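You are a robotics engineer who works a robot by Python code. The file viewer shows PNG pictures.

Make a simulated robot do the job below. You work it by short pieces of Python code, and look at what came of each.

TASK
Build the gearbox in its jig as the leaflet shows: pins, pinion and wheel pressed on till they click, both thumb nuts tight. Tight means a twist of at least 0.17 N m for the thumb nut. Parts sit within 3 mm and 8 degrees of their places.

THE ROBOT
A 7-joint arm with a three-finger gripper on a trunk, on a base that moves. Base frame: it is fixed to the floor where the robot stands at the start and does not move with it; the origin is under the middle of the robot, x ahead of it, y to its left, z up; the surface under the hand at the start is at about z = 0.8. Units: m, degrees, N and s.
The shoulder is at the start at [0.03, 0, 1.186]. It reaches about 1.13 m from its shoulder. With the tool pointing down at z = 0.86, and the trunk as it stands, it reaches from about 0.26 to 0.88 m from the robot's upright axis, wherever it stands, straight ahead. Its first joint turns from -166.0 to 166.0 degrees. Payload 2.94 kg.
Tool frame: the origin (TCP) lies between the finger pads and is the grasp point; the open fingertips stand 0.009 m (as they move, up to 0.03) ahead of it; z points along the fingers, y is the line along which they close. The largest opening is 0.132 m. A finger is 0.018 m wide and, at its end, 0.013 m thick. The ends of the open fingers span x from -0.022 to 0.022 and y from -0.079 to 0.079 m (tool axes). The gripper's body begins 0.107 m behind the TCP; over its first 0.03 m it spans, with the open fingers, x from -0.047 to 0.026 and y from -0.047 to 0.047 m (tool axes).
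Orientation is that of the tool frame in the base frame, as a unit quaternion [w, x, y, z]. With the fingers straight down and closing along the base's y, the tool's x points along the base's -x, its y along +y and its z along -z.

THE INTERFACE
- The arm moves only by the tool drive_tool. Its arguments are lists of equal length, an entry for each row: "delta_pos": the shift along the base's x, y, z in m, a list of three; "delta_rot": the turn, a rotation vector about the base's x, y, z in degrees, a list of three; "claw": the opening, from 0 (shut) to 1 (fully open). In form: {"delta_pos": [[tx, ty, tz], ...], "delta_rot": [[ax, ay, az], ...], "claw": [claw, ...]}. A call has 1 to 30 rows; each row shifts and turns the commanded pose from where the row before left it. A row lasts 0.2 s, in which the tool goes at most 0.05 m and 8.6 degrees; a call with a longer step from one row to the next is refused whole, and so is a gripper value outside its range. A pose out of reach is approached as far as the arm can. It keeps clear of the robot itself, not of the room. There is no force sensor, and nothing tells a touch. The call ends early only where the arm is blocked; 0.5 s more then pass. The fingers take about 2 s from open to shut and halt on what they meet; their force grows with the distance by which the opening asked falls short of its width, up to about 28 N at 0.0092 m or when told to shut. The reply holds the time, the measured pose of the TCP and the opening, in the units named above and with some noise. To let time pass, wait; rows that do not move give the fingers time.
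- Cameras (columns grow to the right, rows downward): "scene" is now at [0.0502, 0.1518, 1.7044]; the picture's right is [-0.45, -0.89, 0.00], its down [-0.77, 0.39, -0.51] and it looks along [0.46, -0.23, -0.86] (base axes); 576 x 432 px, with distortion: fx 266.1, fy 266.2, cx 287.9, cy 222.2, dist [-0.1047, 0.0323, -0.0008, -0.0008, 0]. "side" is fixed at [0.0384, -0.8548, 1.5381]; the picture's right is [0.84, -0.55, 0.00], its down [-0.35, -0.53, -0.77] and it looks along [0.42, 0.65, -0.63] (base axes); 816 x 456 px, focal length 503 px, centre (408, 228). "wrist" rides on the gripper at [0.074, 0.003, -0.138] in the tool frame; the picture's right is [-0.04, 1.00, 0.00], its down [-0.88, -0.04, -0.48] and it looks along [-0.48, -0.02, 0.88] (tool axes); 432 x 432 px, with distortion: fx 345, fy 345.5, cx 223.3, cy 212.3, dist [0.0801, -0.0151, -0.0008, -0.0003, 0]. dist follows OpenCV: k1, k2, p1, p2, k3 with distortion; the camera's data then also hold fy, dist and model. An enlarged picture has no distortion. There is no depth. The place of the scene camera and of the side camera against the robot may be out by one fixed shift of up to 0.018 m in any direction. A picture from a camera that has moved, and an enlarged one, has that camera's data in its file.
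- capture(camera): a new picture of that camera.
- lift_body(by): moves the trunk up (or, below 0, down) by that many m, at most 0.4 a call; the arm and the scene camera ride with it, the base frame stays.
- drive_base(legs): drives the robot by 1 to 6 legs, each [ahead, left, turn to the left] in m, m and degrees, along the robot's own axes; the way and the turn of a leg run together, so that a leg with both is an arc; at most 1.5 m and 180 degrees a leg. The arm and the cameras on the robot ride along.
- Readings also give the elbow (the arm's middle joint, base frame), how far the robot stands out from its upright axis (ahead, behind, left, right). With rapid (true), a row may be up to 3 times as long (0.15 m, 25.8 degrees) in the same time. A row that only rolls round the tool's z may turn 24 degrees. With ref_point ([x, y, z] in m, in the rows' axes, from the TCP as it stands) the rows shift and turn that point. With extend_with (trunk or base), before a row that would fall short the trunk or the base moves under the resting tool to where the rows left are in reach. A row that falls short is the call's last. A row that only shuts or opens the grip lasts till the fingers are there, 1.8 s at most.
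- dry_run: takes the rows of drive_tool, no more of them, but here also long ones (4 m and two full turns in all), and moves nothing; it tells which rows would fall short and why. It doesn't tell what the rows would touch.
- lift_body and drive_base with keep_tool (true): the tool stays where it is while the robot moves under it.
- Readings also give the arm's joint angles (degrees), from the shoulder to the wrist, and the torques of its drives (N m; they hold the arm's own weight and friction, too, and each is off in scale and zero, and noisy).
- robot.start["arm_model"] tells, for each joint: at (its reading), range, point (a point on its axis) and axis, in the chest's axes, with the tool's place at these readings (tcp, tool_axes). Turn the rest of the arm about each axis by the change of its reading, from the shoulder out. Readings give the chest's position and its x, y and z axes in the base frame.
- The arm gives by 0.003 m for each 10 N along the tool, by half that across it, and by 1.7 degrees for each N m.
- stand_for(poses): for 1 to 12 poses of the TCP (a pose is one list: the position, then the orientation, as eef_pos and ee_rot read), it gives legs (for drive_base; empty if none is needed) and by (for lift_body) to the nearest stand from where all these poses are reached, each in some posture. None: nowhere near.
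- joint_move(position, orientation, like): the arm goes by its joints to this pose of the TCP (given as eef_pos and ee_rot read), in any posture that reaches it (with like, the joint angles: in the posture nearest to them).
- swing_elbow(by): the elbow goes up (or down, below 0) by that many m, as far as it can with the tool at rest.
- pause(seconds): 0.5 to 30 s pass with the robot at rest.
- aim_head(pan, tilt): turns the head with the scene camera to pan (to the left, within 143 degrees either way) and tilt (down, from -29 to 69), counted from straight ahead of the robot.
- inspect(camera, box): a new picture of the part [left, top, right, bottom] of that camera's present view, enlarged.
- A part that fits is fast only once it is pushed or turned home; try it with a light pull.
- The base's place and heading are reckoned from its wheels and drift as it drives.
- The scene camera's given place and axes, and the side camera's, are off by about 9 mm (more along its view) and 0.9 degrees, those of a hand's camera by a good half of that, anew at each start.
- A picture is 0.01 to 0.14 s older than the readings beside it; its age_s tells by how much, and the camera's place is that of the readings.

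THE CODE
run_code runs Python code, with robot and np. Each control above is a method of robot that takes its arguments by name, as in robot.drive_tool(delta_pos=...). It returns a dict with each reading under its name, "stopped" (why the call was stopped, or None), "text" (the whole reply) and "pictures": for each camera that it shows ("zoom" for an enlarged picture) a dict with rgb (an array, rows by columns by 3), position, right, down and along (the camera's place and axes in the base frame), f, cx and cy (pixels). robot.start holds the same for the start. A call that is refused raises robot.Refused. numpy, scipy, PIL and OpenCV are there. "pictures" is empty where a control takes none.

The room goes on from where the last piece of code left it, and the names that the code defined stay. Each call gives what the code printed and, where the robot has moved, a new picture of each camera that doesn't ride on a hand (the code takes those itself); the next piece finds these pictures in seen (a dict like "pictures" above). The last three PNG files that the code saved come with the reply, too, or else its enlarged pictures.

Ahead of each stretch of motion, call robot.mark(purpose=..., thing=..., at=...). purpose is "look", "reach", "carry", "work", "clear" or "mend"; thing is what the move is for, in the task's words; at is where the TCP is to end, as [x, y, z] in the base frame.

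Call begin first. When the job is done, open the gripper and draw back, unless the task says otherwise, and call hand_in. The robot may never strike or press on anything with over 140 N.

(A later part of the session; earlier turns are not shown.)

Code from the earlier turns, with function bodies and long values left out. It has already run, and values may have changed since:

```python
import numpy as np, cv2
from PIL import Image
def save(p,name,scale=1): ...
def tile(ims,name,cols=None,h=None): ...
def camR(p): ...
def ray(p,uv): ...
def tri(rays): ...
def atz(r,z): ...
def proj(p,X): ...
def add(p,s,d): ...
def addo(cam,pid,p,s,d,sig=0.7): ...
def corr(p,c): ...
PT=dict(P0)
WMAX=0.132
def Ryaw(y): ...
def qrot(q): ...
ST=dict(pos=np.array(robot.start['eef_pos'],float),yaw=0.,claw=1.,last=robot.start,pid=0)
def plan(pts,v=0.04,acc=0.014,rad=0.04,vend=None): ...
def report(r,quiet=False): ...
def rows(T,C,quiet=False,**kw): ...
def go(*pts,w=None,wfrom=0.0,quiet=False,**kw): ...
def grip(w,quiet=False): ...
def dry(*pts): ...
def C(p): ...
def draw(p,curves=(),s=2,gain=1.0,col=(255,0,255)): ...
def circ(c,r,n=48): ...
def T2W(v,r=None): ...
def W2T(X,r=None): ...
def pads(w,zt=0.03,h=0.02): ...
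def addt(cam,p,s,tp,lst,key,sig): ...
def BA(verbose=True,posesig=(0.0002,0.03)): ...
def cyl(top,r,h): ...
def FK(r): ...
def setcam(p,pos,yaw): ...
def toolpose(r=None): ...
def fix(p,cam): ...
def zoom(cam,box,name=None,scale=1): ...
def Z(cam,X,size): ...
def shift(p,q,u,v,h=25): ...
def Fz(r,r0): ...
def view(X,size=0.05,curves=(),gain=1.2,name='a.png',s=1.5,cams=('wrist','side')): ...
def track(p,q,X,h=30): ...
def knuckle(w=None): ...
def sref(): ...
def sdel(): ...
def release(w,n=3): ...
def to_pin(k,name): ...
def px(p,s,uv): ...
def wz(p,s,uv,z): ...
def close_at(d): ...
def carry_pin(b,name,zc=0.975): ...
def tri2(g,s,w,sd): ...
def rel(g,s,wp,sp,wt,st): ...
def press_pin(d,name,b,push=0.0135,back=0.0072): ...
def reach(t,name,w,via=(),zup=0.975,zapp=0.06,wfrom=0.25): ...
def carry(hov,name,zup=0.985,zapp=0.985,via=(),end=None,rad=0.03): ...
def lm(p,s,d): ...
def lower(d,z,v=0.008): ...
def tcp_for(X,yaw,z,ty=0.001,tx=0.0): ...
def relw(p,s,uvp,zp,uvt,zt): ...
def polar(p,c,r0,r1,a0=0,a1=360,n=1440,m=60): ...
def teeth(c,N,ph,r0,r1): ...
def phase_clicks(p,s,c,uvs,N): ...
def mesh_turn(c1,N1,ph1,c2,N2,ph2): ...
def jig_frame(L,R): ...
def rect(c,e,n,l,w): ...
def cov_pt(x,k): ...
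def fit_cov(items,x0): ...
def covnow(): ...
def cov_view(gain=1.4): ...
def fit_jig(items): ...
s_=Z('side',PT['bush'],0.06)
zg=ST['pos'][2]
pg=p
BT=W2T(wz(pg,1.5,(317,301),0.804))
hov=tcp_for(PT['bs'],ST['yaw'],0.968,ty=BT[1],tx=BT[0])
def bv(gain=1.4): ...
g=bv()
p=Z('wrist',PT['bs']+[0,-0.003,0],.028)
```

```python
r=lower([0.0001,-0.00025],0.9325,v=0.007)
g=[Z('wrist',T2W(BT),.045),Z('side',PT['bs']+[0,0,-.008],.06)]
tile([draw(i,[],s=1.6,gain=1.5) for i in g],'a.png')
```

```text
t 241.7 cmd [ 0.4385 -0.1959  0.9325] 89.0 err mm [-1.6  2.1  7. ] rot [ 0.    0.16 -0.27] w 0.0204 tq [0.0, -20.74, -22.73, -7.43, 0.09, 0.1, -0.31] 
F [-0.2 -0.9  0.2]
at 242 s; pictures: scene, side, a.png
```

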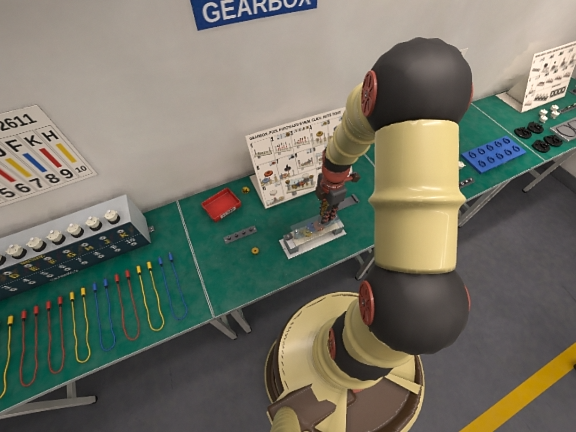

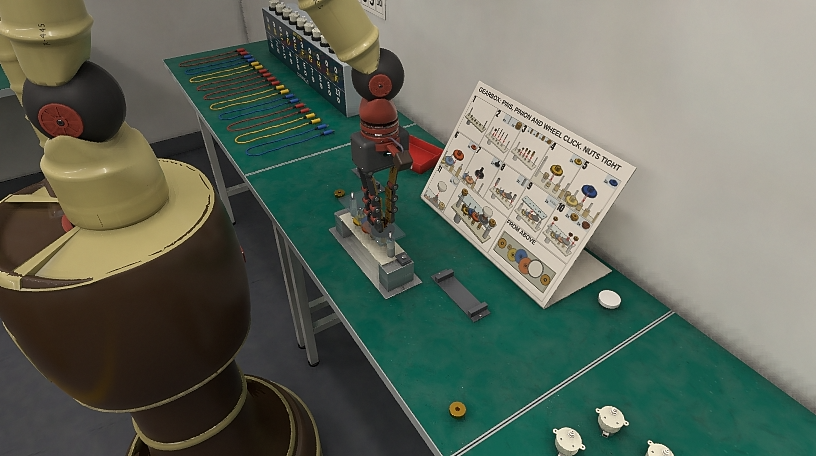

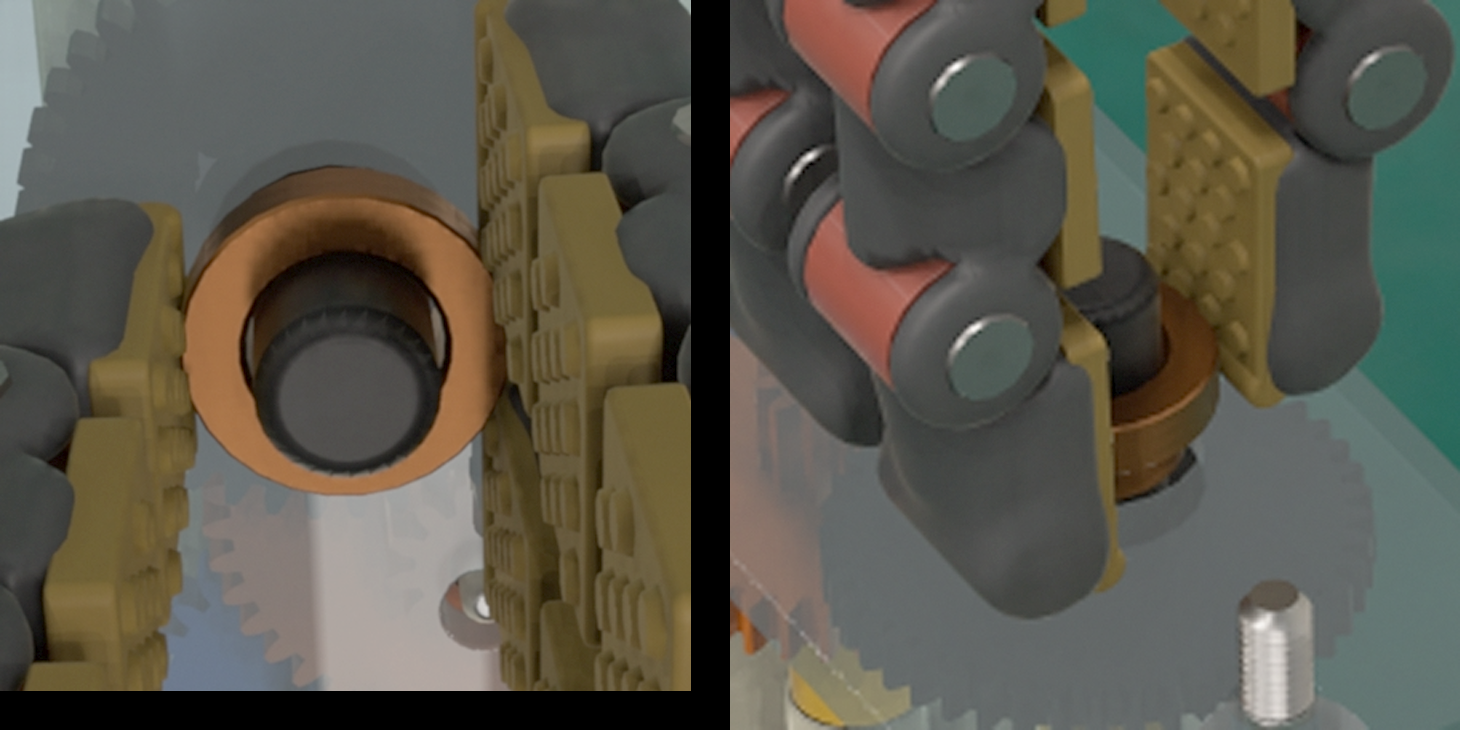

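```python
p0=ST['pos'].copy();r0=ST['last']
r=go([p0[0],p0[1],0.9300],v=0.003,acc=0.003,vend=0.002);print('F',Fz(r,r0))
robot.mark(purpose='clear',thing='bush',at=[p0[0],p0[1],0.97])
release(0.032)
g=[Z('wrist',T2W(BT),.045),Z('side',PT['bs']+[0,0,-.008],.06)]
tile([draw(i,[],s=1.6,gain=1.5) for i in g],'a.png')
t=tcp_for(PT['nutA'],140,0.832,ty=0.0007,tx=0.0005)
print(dry([p0[0],p0[1],0.98,89],[t[0],t[1],0.98,140],t,[t[0],t[1],0.98,140],[0.4356,-0.0807,0.945,140]))
```

```text
t 242.5 cmd [ 0.4385 -0.1959  0.93  ] 89.0 err mm [-1.5  1.2  4.9] rot [ 0.    0.16 -0.27] w 0.0204 tq [0.3, -21.07, -23.25, -7.53, 0.09, 0.14, -0.35] 
F [ 0.3  0.3 -1. ]
every row is in reach
at 244 s; pictures: scene, side, a.png
```

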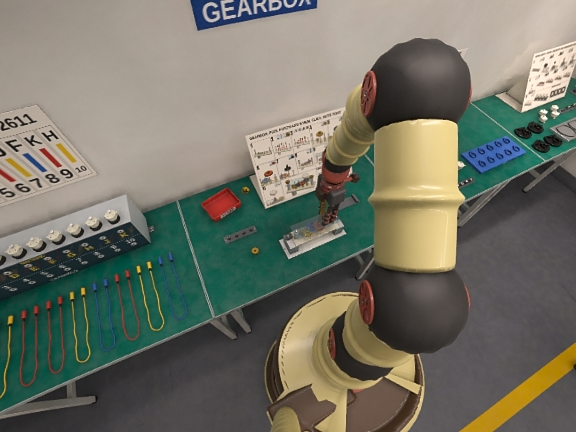

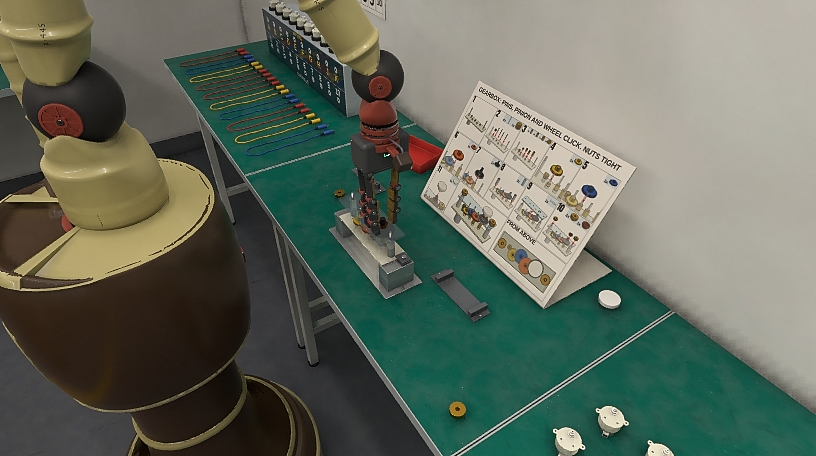

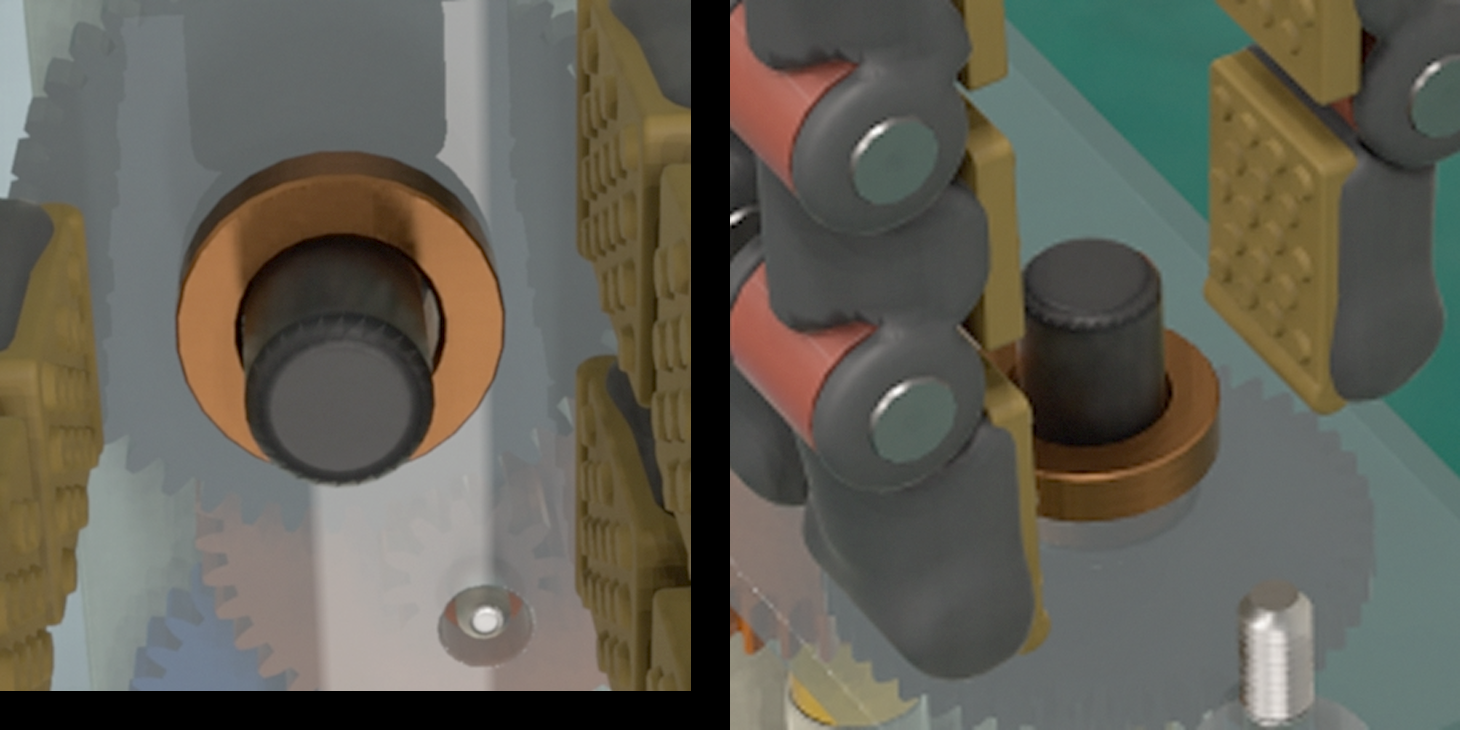

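```python
r=reach(t,'thumb nut',0.042,via=[[0.468,0.03,0.975,135]],zup=0.975,zapp=0.90)
print(r['joint angles'],r["joints allow a turn about the tool's z of"])
g=view(PT['nutA'],0.06,[circ(PT['nutA'],.012),PT['nutA']]+pads(0.042))
s=Z('side',PT['bs']+[0,0,-0.01],0.08);Image.fromarray(draw(s,[circ([0.4378,-0.1968,0.9046],.011)],s=2,gain=1.4)).save('b.png')
```

```text
t 248.2 cmd [0.475  0.0677 0.832 ] 140.0 err mm [-1.8  2.2  5.4] rot [ 0.11 -0.04 -0.24] w 0.0423 tq [0.4, -23.06, -22.7, -5.38, 0.16, 0.22, -0.33] 
[-8.8, 13.9, 45.7, 101.2, 0.3, 18.9, -131.3] [300.0, -40.0]
at 248 s; pictures: scene, side, a.png, b.png
```

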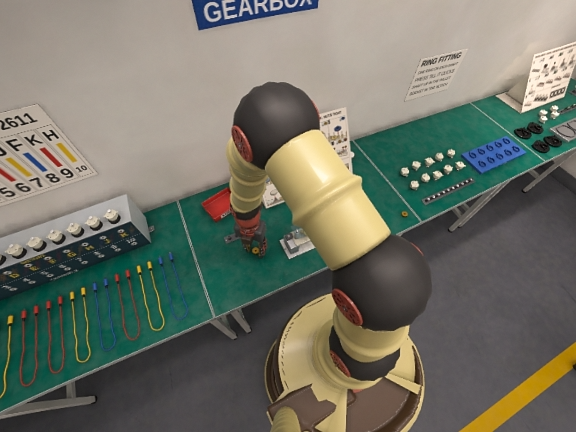

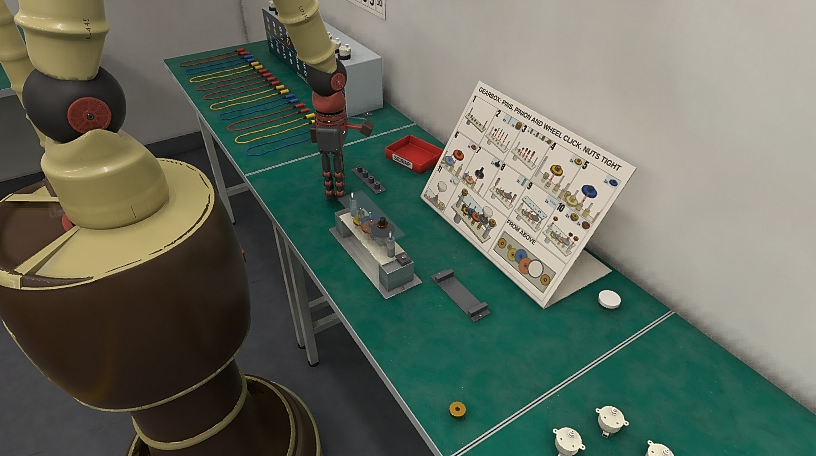

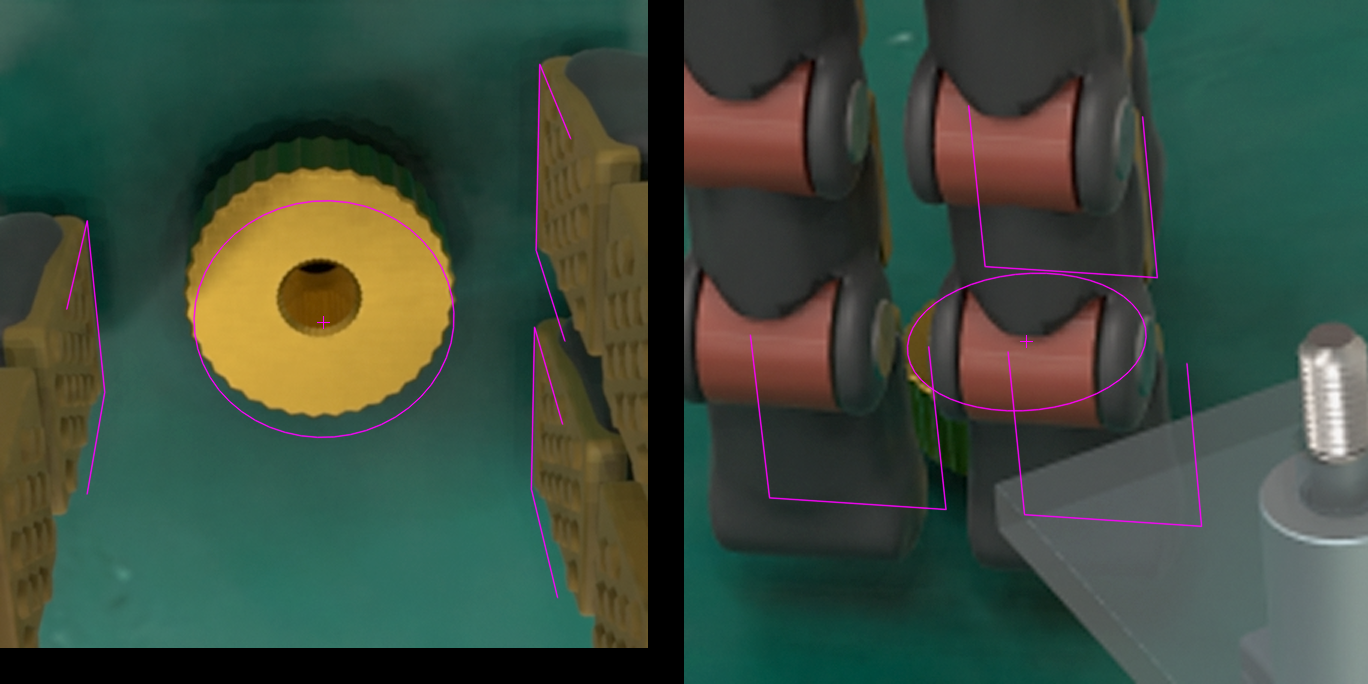

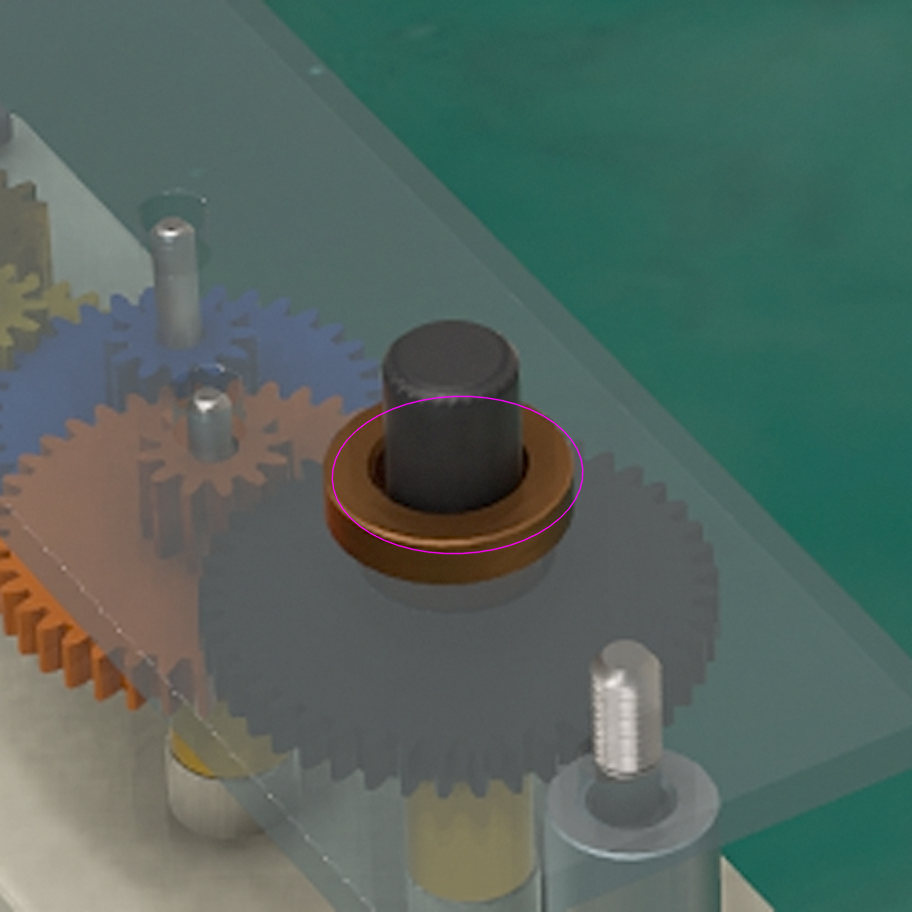

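```python
d=Ryaw(140).apply([0.0019,-0.0003,0]);d[2]=-0.001
r=close_at(d);print(r['joint torques'])
zgA=ST['pos'][2]
hov=tcp_for(PT['studL'],140,0.966,ty=0.0007,tx=0.0005)
r=carry(hov,'thumb nut',zup=0.975,zapp=0.975,end=[hov[0],hov[1],0.945])
print(r['joint angles'],r["joints allow a turn about the tool's z of"])
NT=np.array([0.0005,0.0007,zgA-0.8086+0.0012])
def nv(st,gain=1.3):
    B=T2W(NT);cur=[circ(B,.0125),B,PT['studR'],PT['t1'],PT['t2'],PT['t3'],PT['studL'],circ(PT['bs'],.006)]
    g=[Z('wrist',B+[0,0,-0.012],.055),Z('side',PT[st]+[0,0,.01],.07)]
    tile([draw(i,cur,s=1.6,gain=gain) for i in g],'a.png',cols=2)
    w=zoom('wrist',[0,0,432,432]);Image.fromarray(draw(w,cur,s=2,gain=1.2)).save('b.png');return g+[w]
g=nv('studL')
```

```text
t 249.7 cmd [0.4767 0.0667 0.831 ] 140.0 err mm [-3.  -0.2  5.2] rot [-0.11  0.04 -0.13] w 0.0239 tq [0.21, -22.87, -22.24, -5.18, 0.07, 0.15, -0.27] 
[0.21, -22.87, -22.24, -5.18, 0.07, 0.15, -0.27]
t 252.9 cmd [ 0.4356 -0.0798  0.966 ] 140.0 err mm [-1.5  0.   4.6] rot [-0.   -0.   -0.13] w 0.0239 tq [0.67, -16.66, -22.53, -8.28, 0.08, 0.17, -0.37] 
[11.2, -2.8, 38.8, 112.0, -0.1, 31.9, -150.9] [320.0, -20.0]
at 253 s; pictures: scene, side, a.png, b.png
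```

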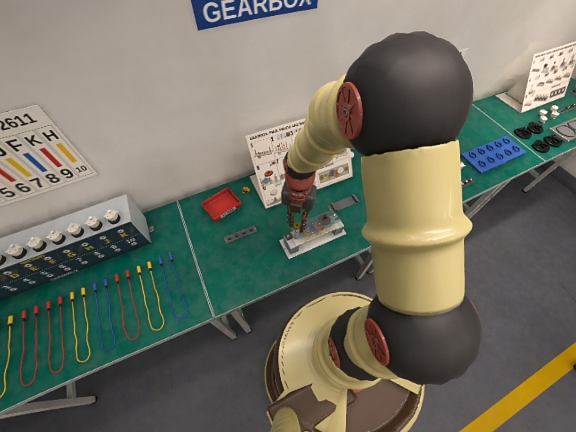

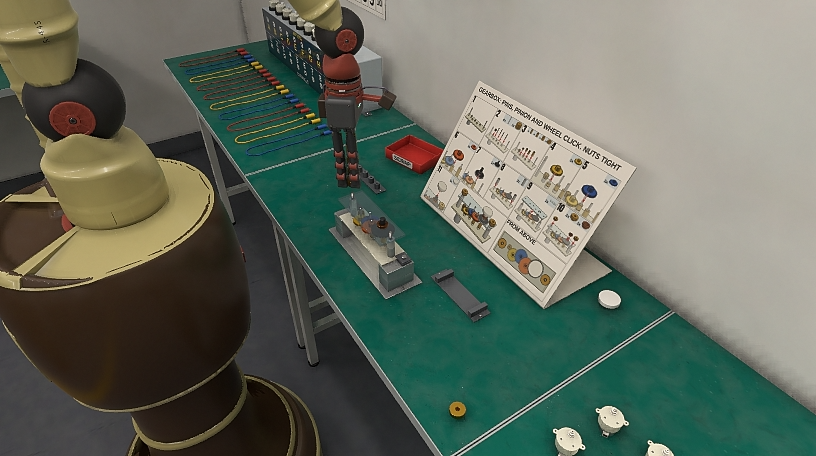

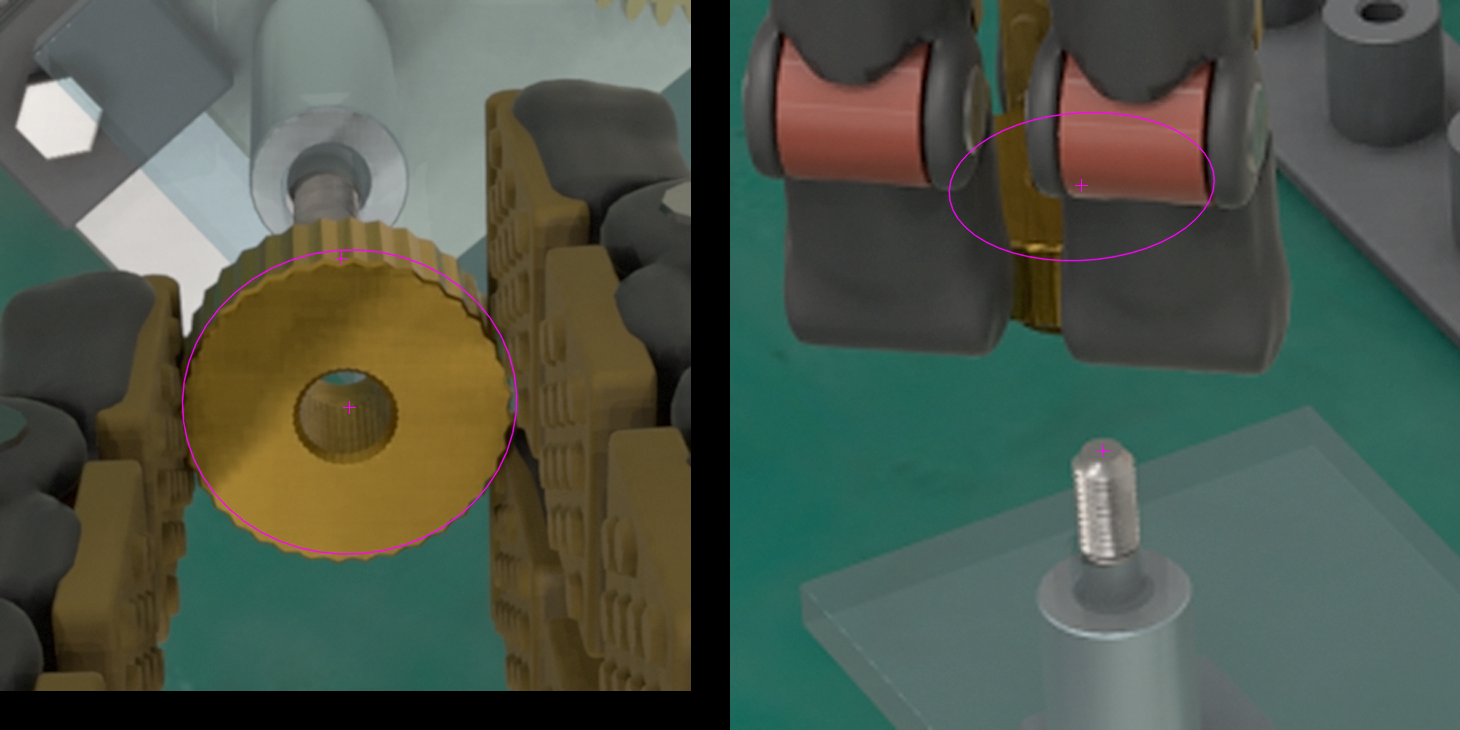

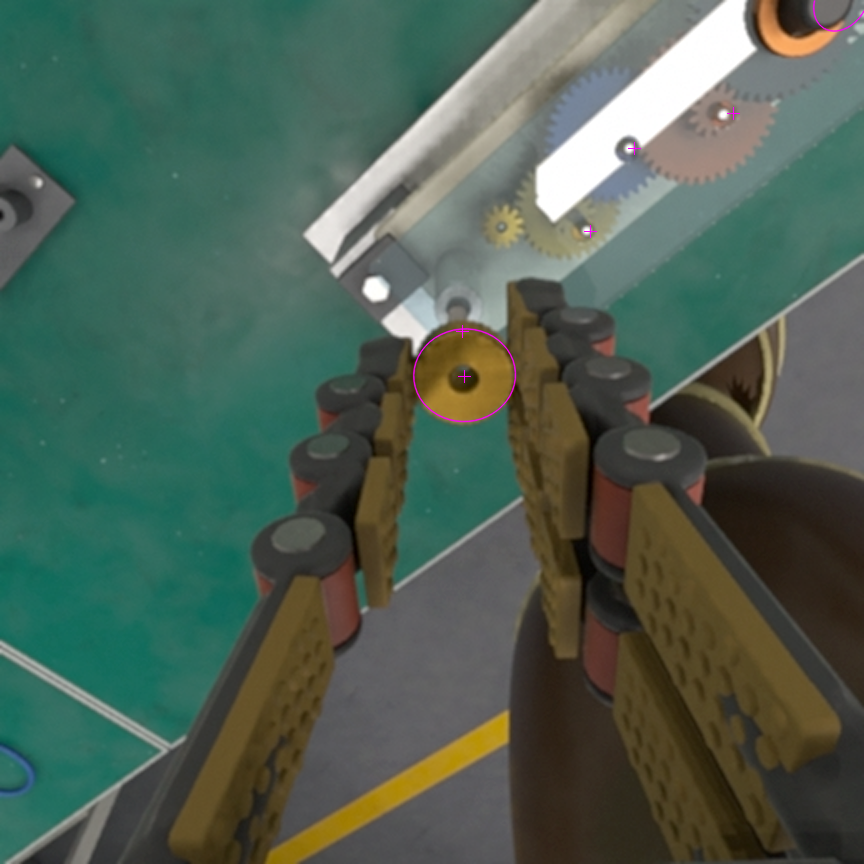

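```python
ks=['t1','t2','t3','shaft']
gz=[Z('wrist',PT[k],.02) for k in ks]+[Z('wrist',PT['studL']+[0,0,-.014],.025),Z('wrist',T2W(NT),.02)]
cur=[PT[k] for k in ks]+[circ(np.r_[PT['studL'][:2],z],.003) for z in (0.9,)]+[circ(np.r_[PT['studL'][:2],0.8953],.007),T2W(NT)]
tile([draw(i,cur,s=1,gain=1.3) for i in gz],'a.png',cols=3)
```

```text
at 253 s; pictures: a.png
```

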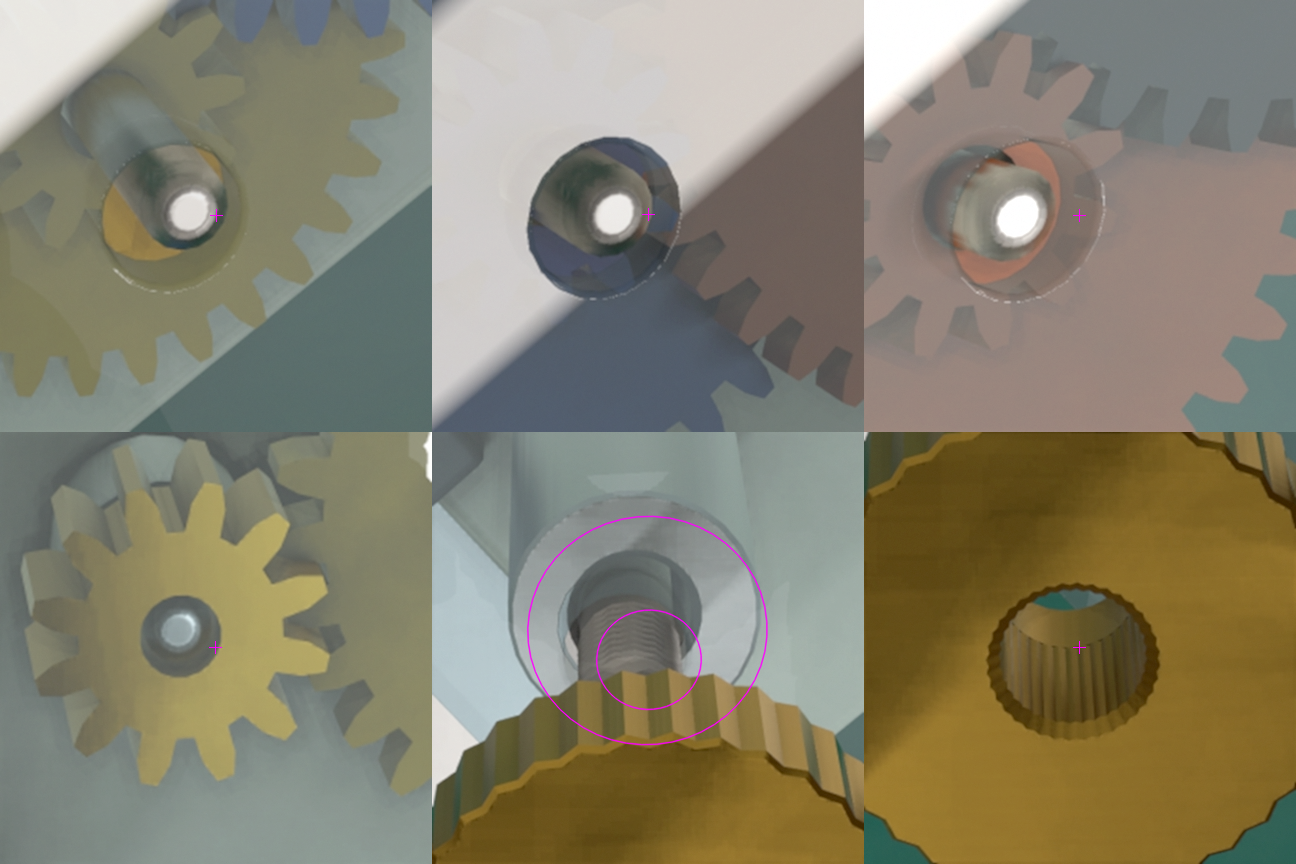

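```python
from scipy.optimize import least_squares
def fitoff(obs):
    def res(d): return np.concatenate([(proj(C(p),np.array(X)+d*1e-3)-(np.array(uv)+.5))*((np.array(X)-C(p)['position'])@C(p)['along'])/p['f']*1e3 for p,uv,X in obs])
    s=least_squares(res,np.zeros(3));print('world appears off by',np.round(s.x,2),'res',np.round(s.fun,2));return s.x*1e-3
obs=[(gz[0],(190,211),PT['t1']),(gz[1],(181,213),PT['t2']),(gz[2],(154,216),PT['t3']),(gz[3],(179,198),PT['shaft']),(gz[4],(197,216),np.r_[PT['studL'][:2],0.9])]
off=fitoff(obs)
N=wz(gz[5],1,(210,229),T2W(NT)[2]);print('nut in tool',W2T(N)*1e3)
for dz in (0,-0.001,-0.002,-0.003):
    S=wz(gz[4],1,(197,216),0.9+dz);P_=wz(gz[4],1,(202,180),0.8953+dz);print(dz,np.round((S-N)*1e3,2),np.round((P_-N)*1e3,2))
print((PT['studL']+off-N)*1e3)
```

```text
world appears off by [ 0.43  1.04 -3.49] res [-0.49 -0.26 -0.3   0.    0.43  0.04  0.35  0.37  0.01 -0.15]
nut in tool [-0.2008  0.4326 23.6   ]
0 [  1.64  -0.3  -42.4 ] [  1.77  -0.91 -47.1 ]
-0.001 [  1.36  -0.07 -43.4 ] [  1.5   -0.69 -48.1 ]
-0.002 [  1.09   0.16 -44.4 ] [  1.23  -0.47 -49.1 ]
-0.003 [  0.81   0.39 -45.4 ] [  0.96  -0.24 -50.1 ]
[  0.7903   0.3848 -34.0763]
at 253 s; pictures: none, as the robot has not moved
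```

```python
r=lower([0.0011,0.0001],0.9445,v=0.006);rfree=r
g=[Z('wrist',T2W(NT),.035),Z('side',PT['studL']+[0,0,.002],.06)]
tile([draw(i,[],s=1.6,gain=1.4) for i in g],'a.png')
```

```text
t 254.5 cmd [ 0.4367 -0.0797  0.9445] 140.0 err mm [-2.4  0.3  5.3] rot [ 0.04  0.11 -0.13] w 0.0239 tq [0.16, -17.66, -22.35, -7.98, 0.16, 0.23, -0.32] 
F [ 0.2 -1.  -1.1]
at 255 s; pictures: scene, side, a.png
```

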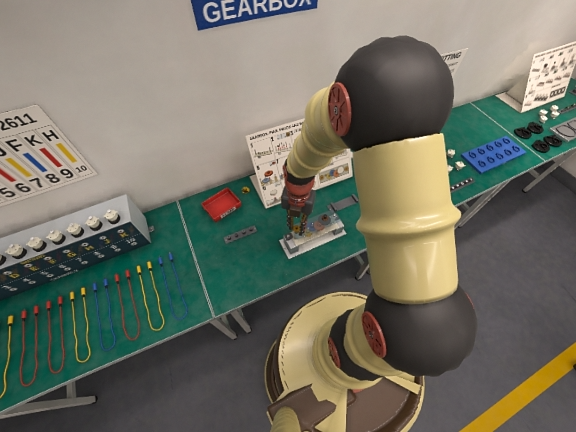

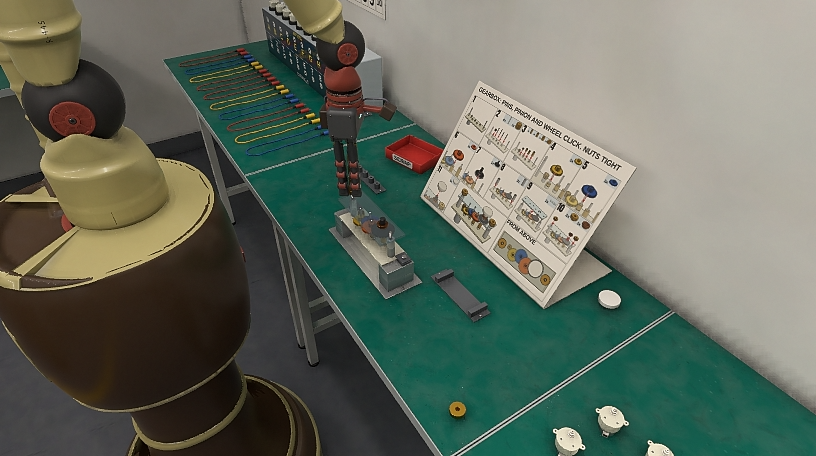

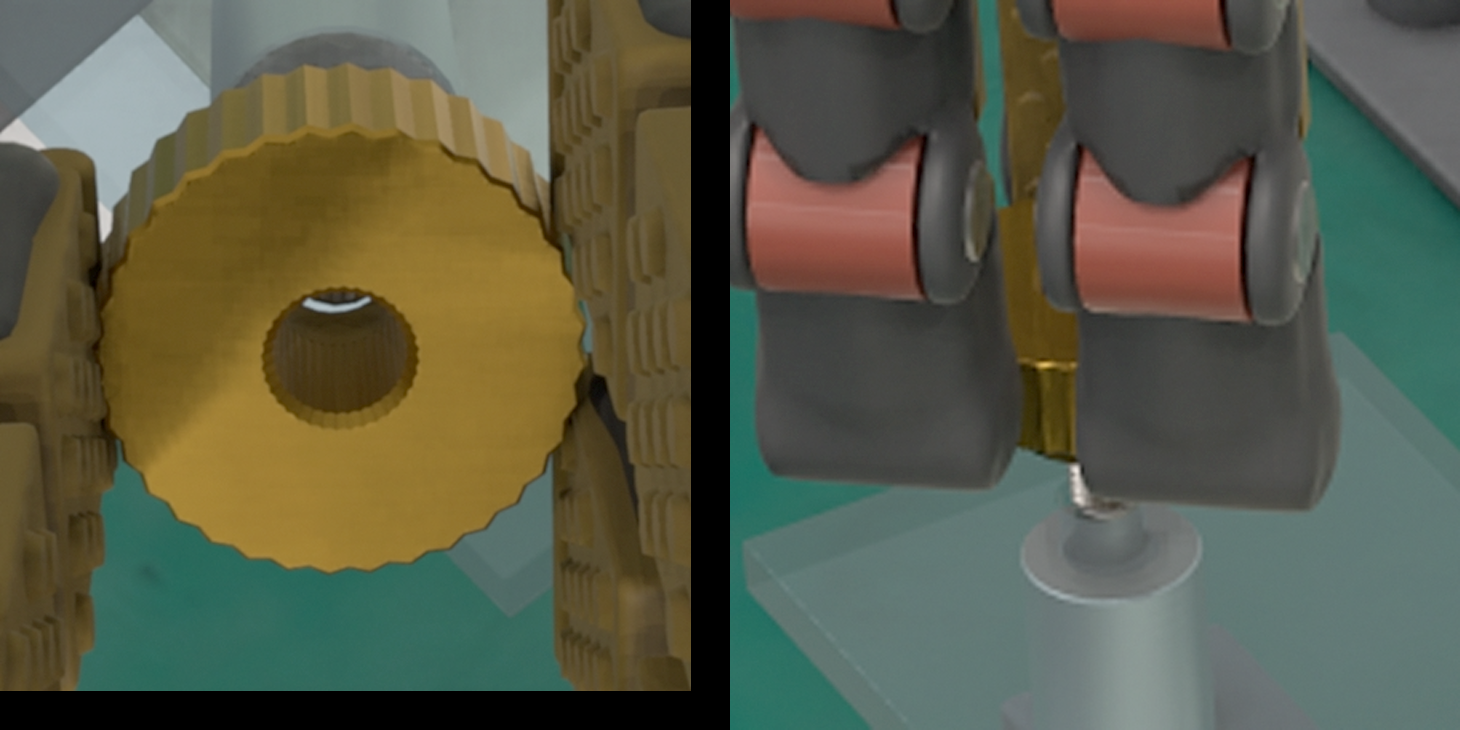

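```python
def sref2(K):
    ST['ref']=(Z('side',K,0.08),K,ST['pos'].copy())
sref2(T2W([0.013,0.027,0.008]))
p0=ST['pos'].copy()
r=go([p0[0],p0[1],0.9420],v=0.003,acc=0.003,vend=0.002);F=Fz(r,rfree);print('F',F);sdel()
if F[2]<2.5:
    r=go([p0[0],p0[1],0.9400],v=0.003,acc=0.003,vend=0.002);F=Fz(r,rfree);print('F',F);sdel()
g=[Z('wrist',T2W(NT),.035),Z('side',PT['studL']+[0,0,.002],.06)]
tile([draw(i,[],s=1.6,gain=1.4) for i in g],'a.png')
```

```text
t 255.4 cmd [ 0.4367 -0.0797  0.942 ] 140.0 err mm [-1.7  1.1  5.3] rot [-0.11  0.04 -0.13] w 0.0239 tq [0.41, -17.37, -22.64, -7.48, 0.29, 0.49, -0.35] 
F [ 0.9 -0.2 -0.7]
  hand moved [ 0.13 -0.07 -2.53] 0.98 cmd moved [ 0.   0.  -2.5]
t 255.9 cmd [ 0.4367 -0.0797  0.94  ] 140.0 err mm [-2.4  0.1  5.9] rot [-0.11  0.04 -0.13] w 0.0239 tq [-1.23, -15.69, -20.06, -6.88, 0.38, 0.03, -0.31] 
F [-1.2 -2.5  5.9]
  hand moved [-0.11  0.06 -3.68] 0.99 cmd moved [ 0.   0.  -4.5]
at 256 s; pictures: scene, side, a.png
```

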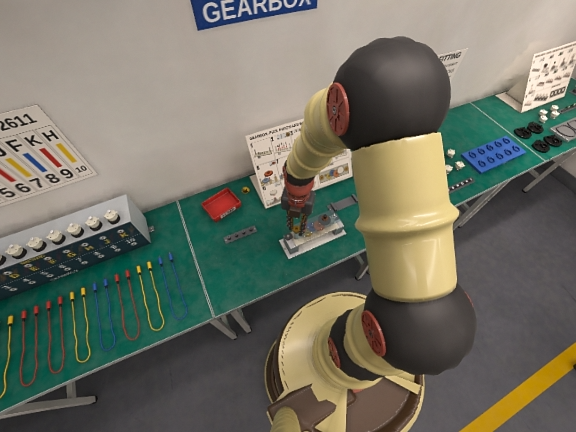

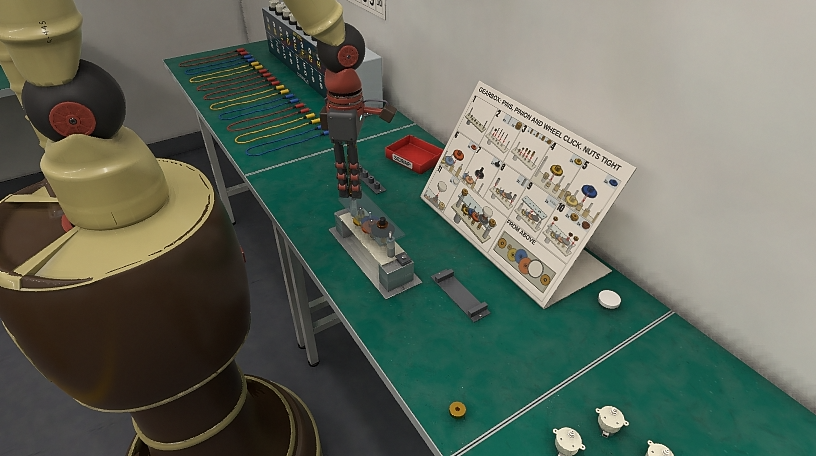

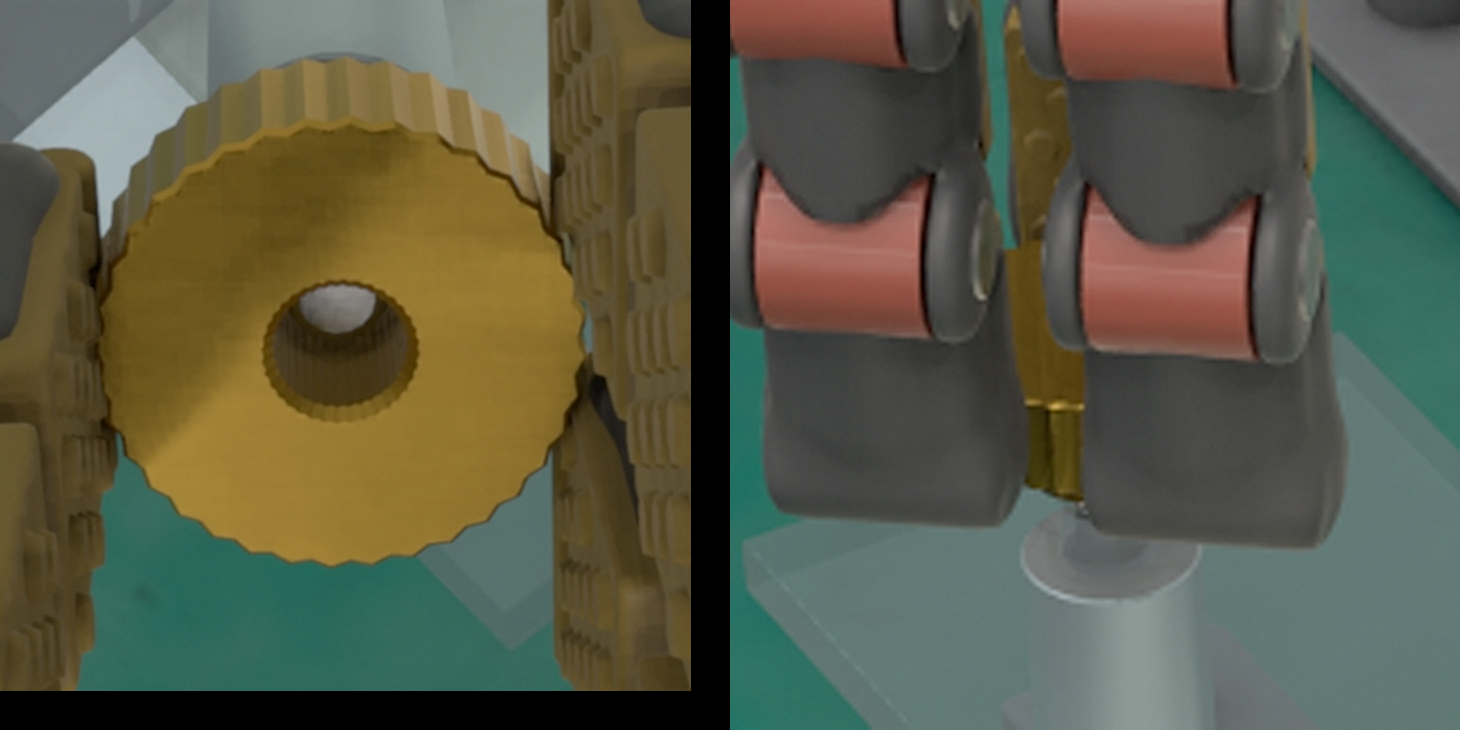

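```python
NOFF=np.array([0.0,0.00045,0])
AX=ST['pos']+Ryaw(ST['yaw']).apply(NOFF);print(AX)
def turn(y1,dz=0.0,claw=None,step=22,follow=True):
    y0=ST['yaw'];z0=ST['pos'][2];D=y1-y0
    # trapezoid profile
    n=max(1,int(np.ceil(abs(D)/step)))
    wts=np.ones(n)
    if n>=4: n+=1;wts=np.r_[0.5,np.ones(n-2),0.5]
    f=np.cumsum(wts)/wts.sum()
    T=[]
    for a in f:
        y=y0+a*D
        if follow: o=Ryaw(y).apply(NOFF);T.append([AX[0]-o[0],AX[1]-o[1],z0+a*dz,y])
        else: T.append([*ST['pos'],y])
    return rows(T,[ST['claw'] if claw is None else claw]*len(T))
robot.mark(purpose='work',thing='thumb nut',at=[float(AX[0]),float(AX[1]),0.936])
try:
    r=turn(-20,dz=-0.0003)
except robot.Refused as e:
    print('refused',e)
```

```text
[ 0.4364 -0.08    0.94  ]
t 258.1 cmd [ 0.4363 -0.0805  0.9397] -20.0 err mm [-3.4  0.5  6.6] rot [ 0.15  0.21 -0.39] w 0.0239 tq [0.2, -17.08, -21.34, -6.83, 0.15, 0.4, -0.37]
at 258 s; pictures: scene, side
```

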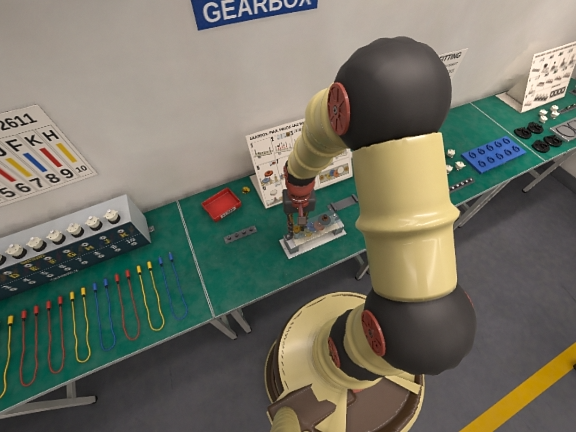

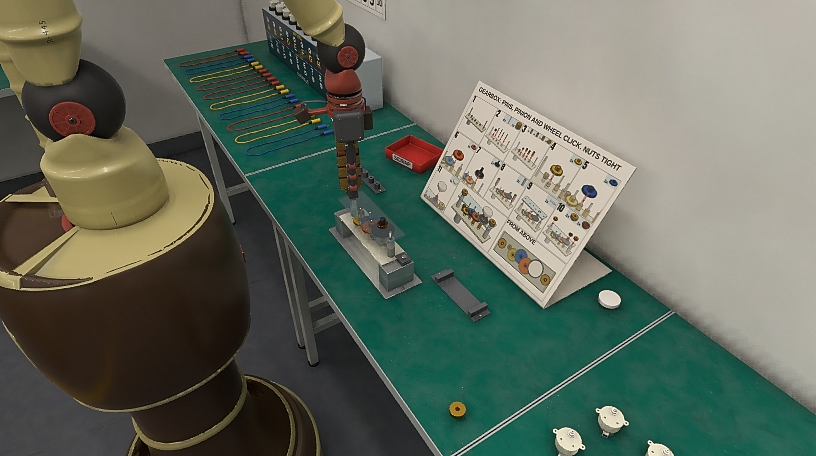

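```python
print(Fz(r,rfree))
def nl(st,name='a.png'):
    g=[Z('wrist',T2W(NT),.035),Z('side',PT[st]+[0,0,.0],.06)]
    tile([draw(i,[],s=1.6,gain=1.4) for i in g],name);return g
g=nl('studL')
```

```text
[ 0.8 -0.1  1.6]
at 258 s; pictures: a.png
```

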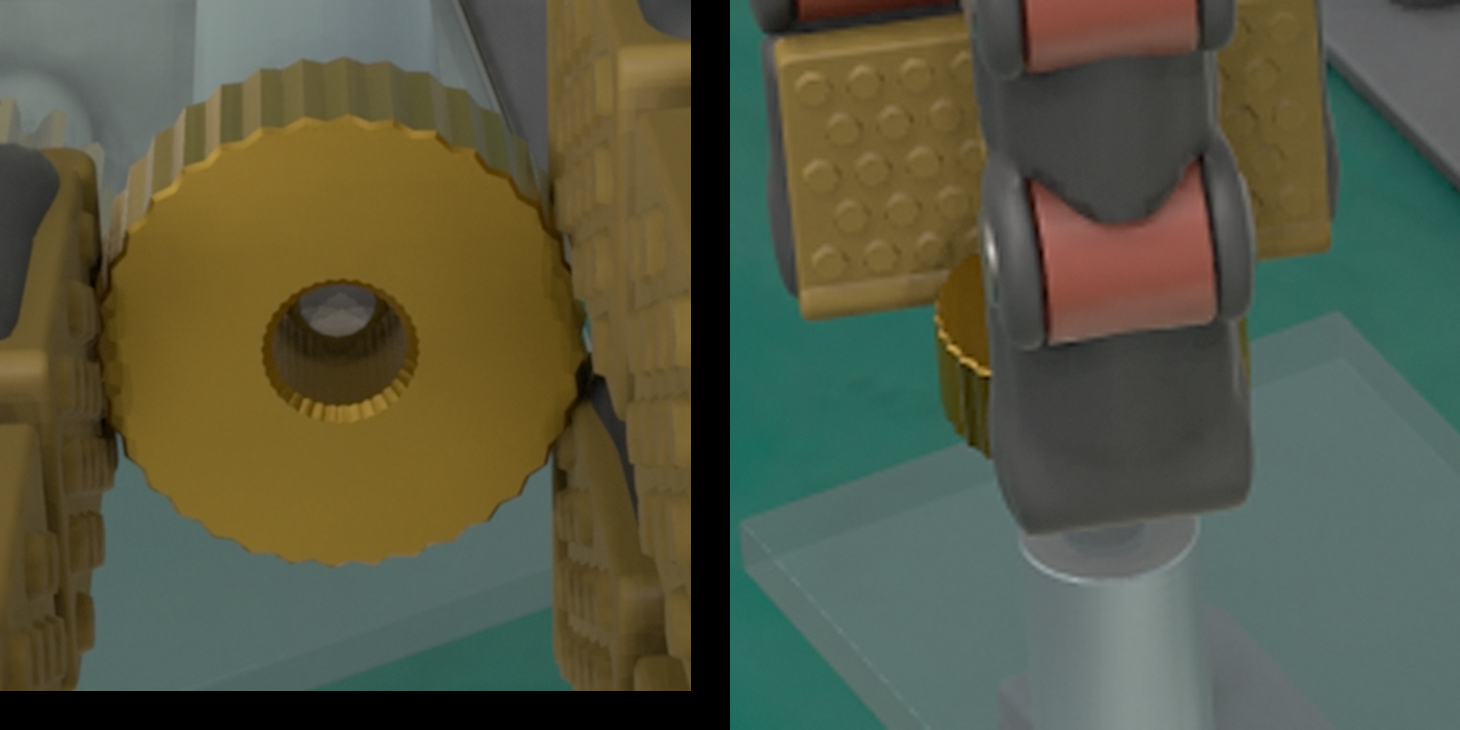

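```python
r=turn(-178,dz=-0.0005);print(Fz(r,rfree),r['joint angles'])
g=nl('studL')
```

```text
t 260.3 cmd [ 0.4364 -0.0796  0.9392] -178.0 err mm [-1.8  1.5  6.7] rot [ 0.11  0.   -0.28] w 0.0239 tq [-0.16, -16.91, -20.75, -6.12, -0.08, 0.56, -0.36] 
[1.5 0.  2.1] [11.3, -0.4, 40.4, 111.4, 0.3, 28.3, 166.7]
at 260 s; pictures: scene, side, a.png
```

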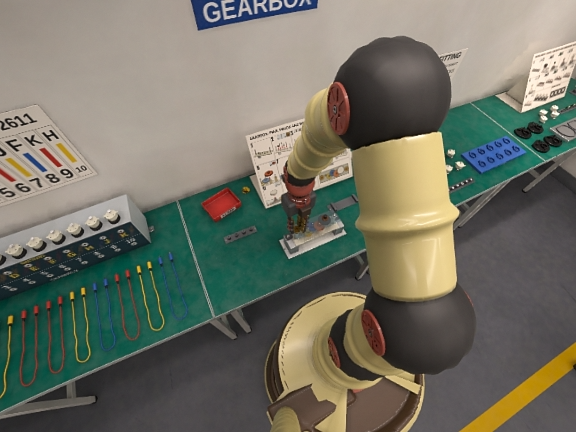

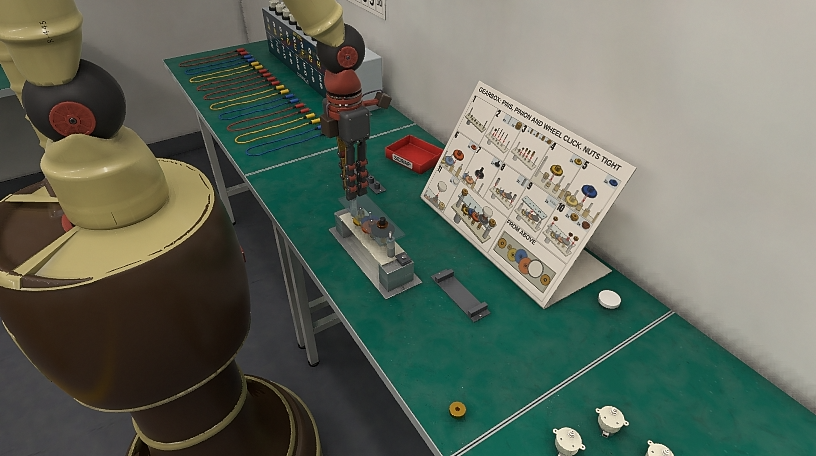

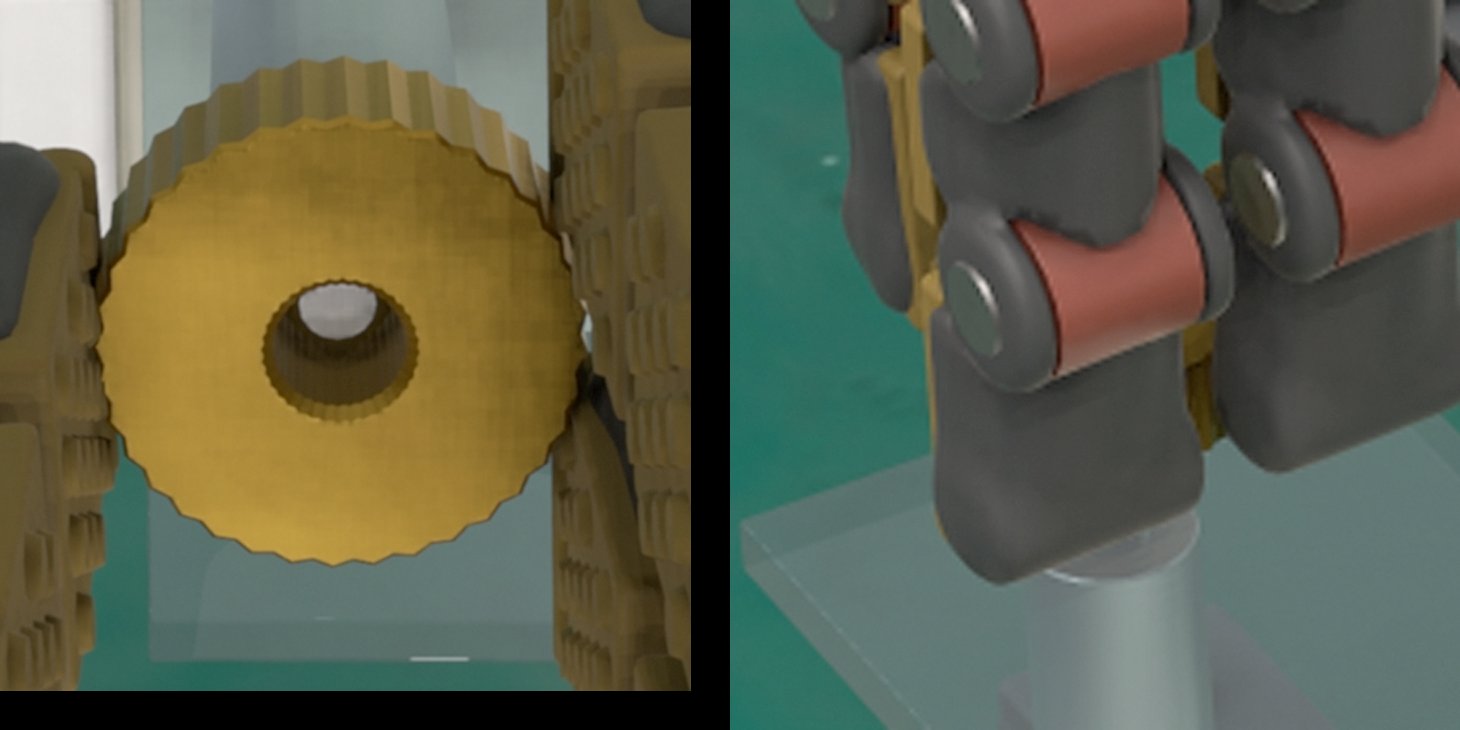

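```python
def stroke(y0,y1,wg=0.0203,wo=0.032,pitch=0.001,dz0=0.0):
    rows([np.r_[ST['pos'],ST['yaw']]],[wo/WMAX],True)
    turn(y0,dz=dz0,step=23.5)
    ra=rows([np.r_[ST['pos'],ST['yaw']]],[wg/WMAX])
    r=turn(y1,dz=-pitch*abs(y1-y0)/360,step=22)
    print('F',Fz(r,ra),'j7',r['joint angles'][6],'tq7',ra['joint torques'][6],r['joint torques'][6]);return r
r=stroke(156,-178,dz0=0.0003)
g=nl('studL')
```

```text
t 265.2 cmd [ 0.4366 -0.0796  0.9395] 156.0 err mm [-1.2  2.1  4.9] rot [ 0.11 -0.02 -0.01] w 0.0322 tq [-0.24, -17.73, -22.09, -7.1, 0.11, 0.17, -0.33] 
t 266.1 cmd [ 0.4366 -0.0796  0.9395] 156.0 err mm [-1.6  1.8  4.4] rot [ 0.02  0.11 -0.13] w 0.0242 tq [-0.35, -17.53, -22.49, -7.84, 0.13, 0.04, -0.26] 
t 270.0 cmd [ 0.4364 -0.0796  0.9386] -178.0 err mm [-1.3 -0.2  4.3] rot [ 0.11  0.   -0.05] w 0.0242 tq [0.63, -17.11, -22.52, -8.22, -0.07, -0.2, -0.28] 
F [-0.5  2.2  1.2] j7 166.3 tq7 -0.26 -0.28
at 270 s; pictures: scene, side, a.png
```

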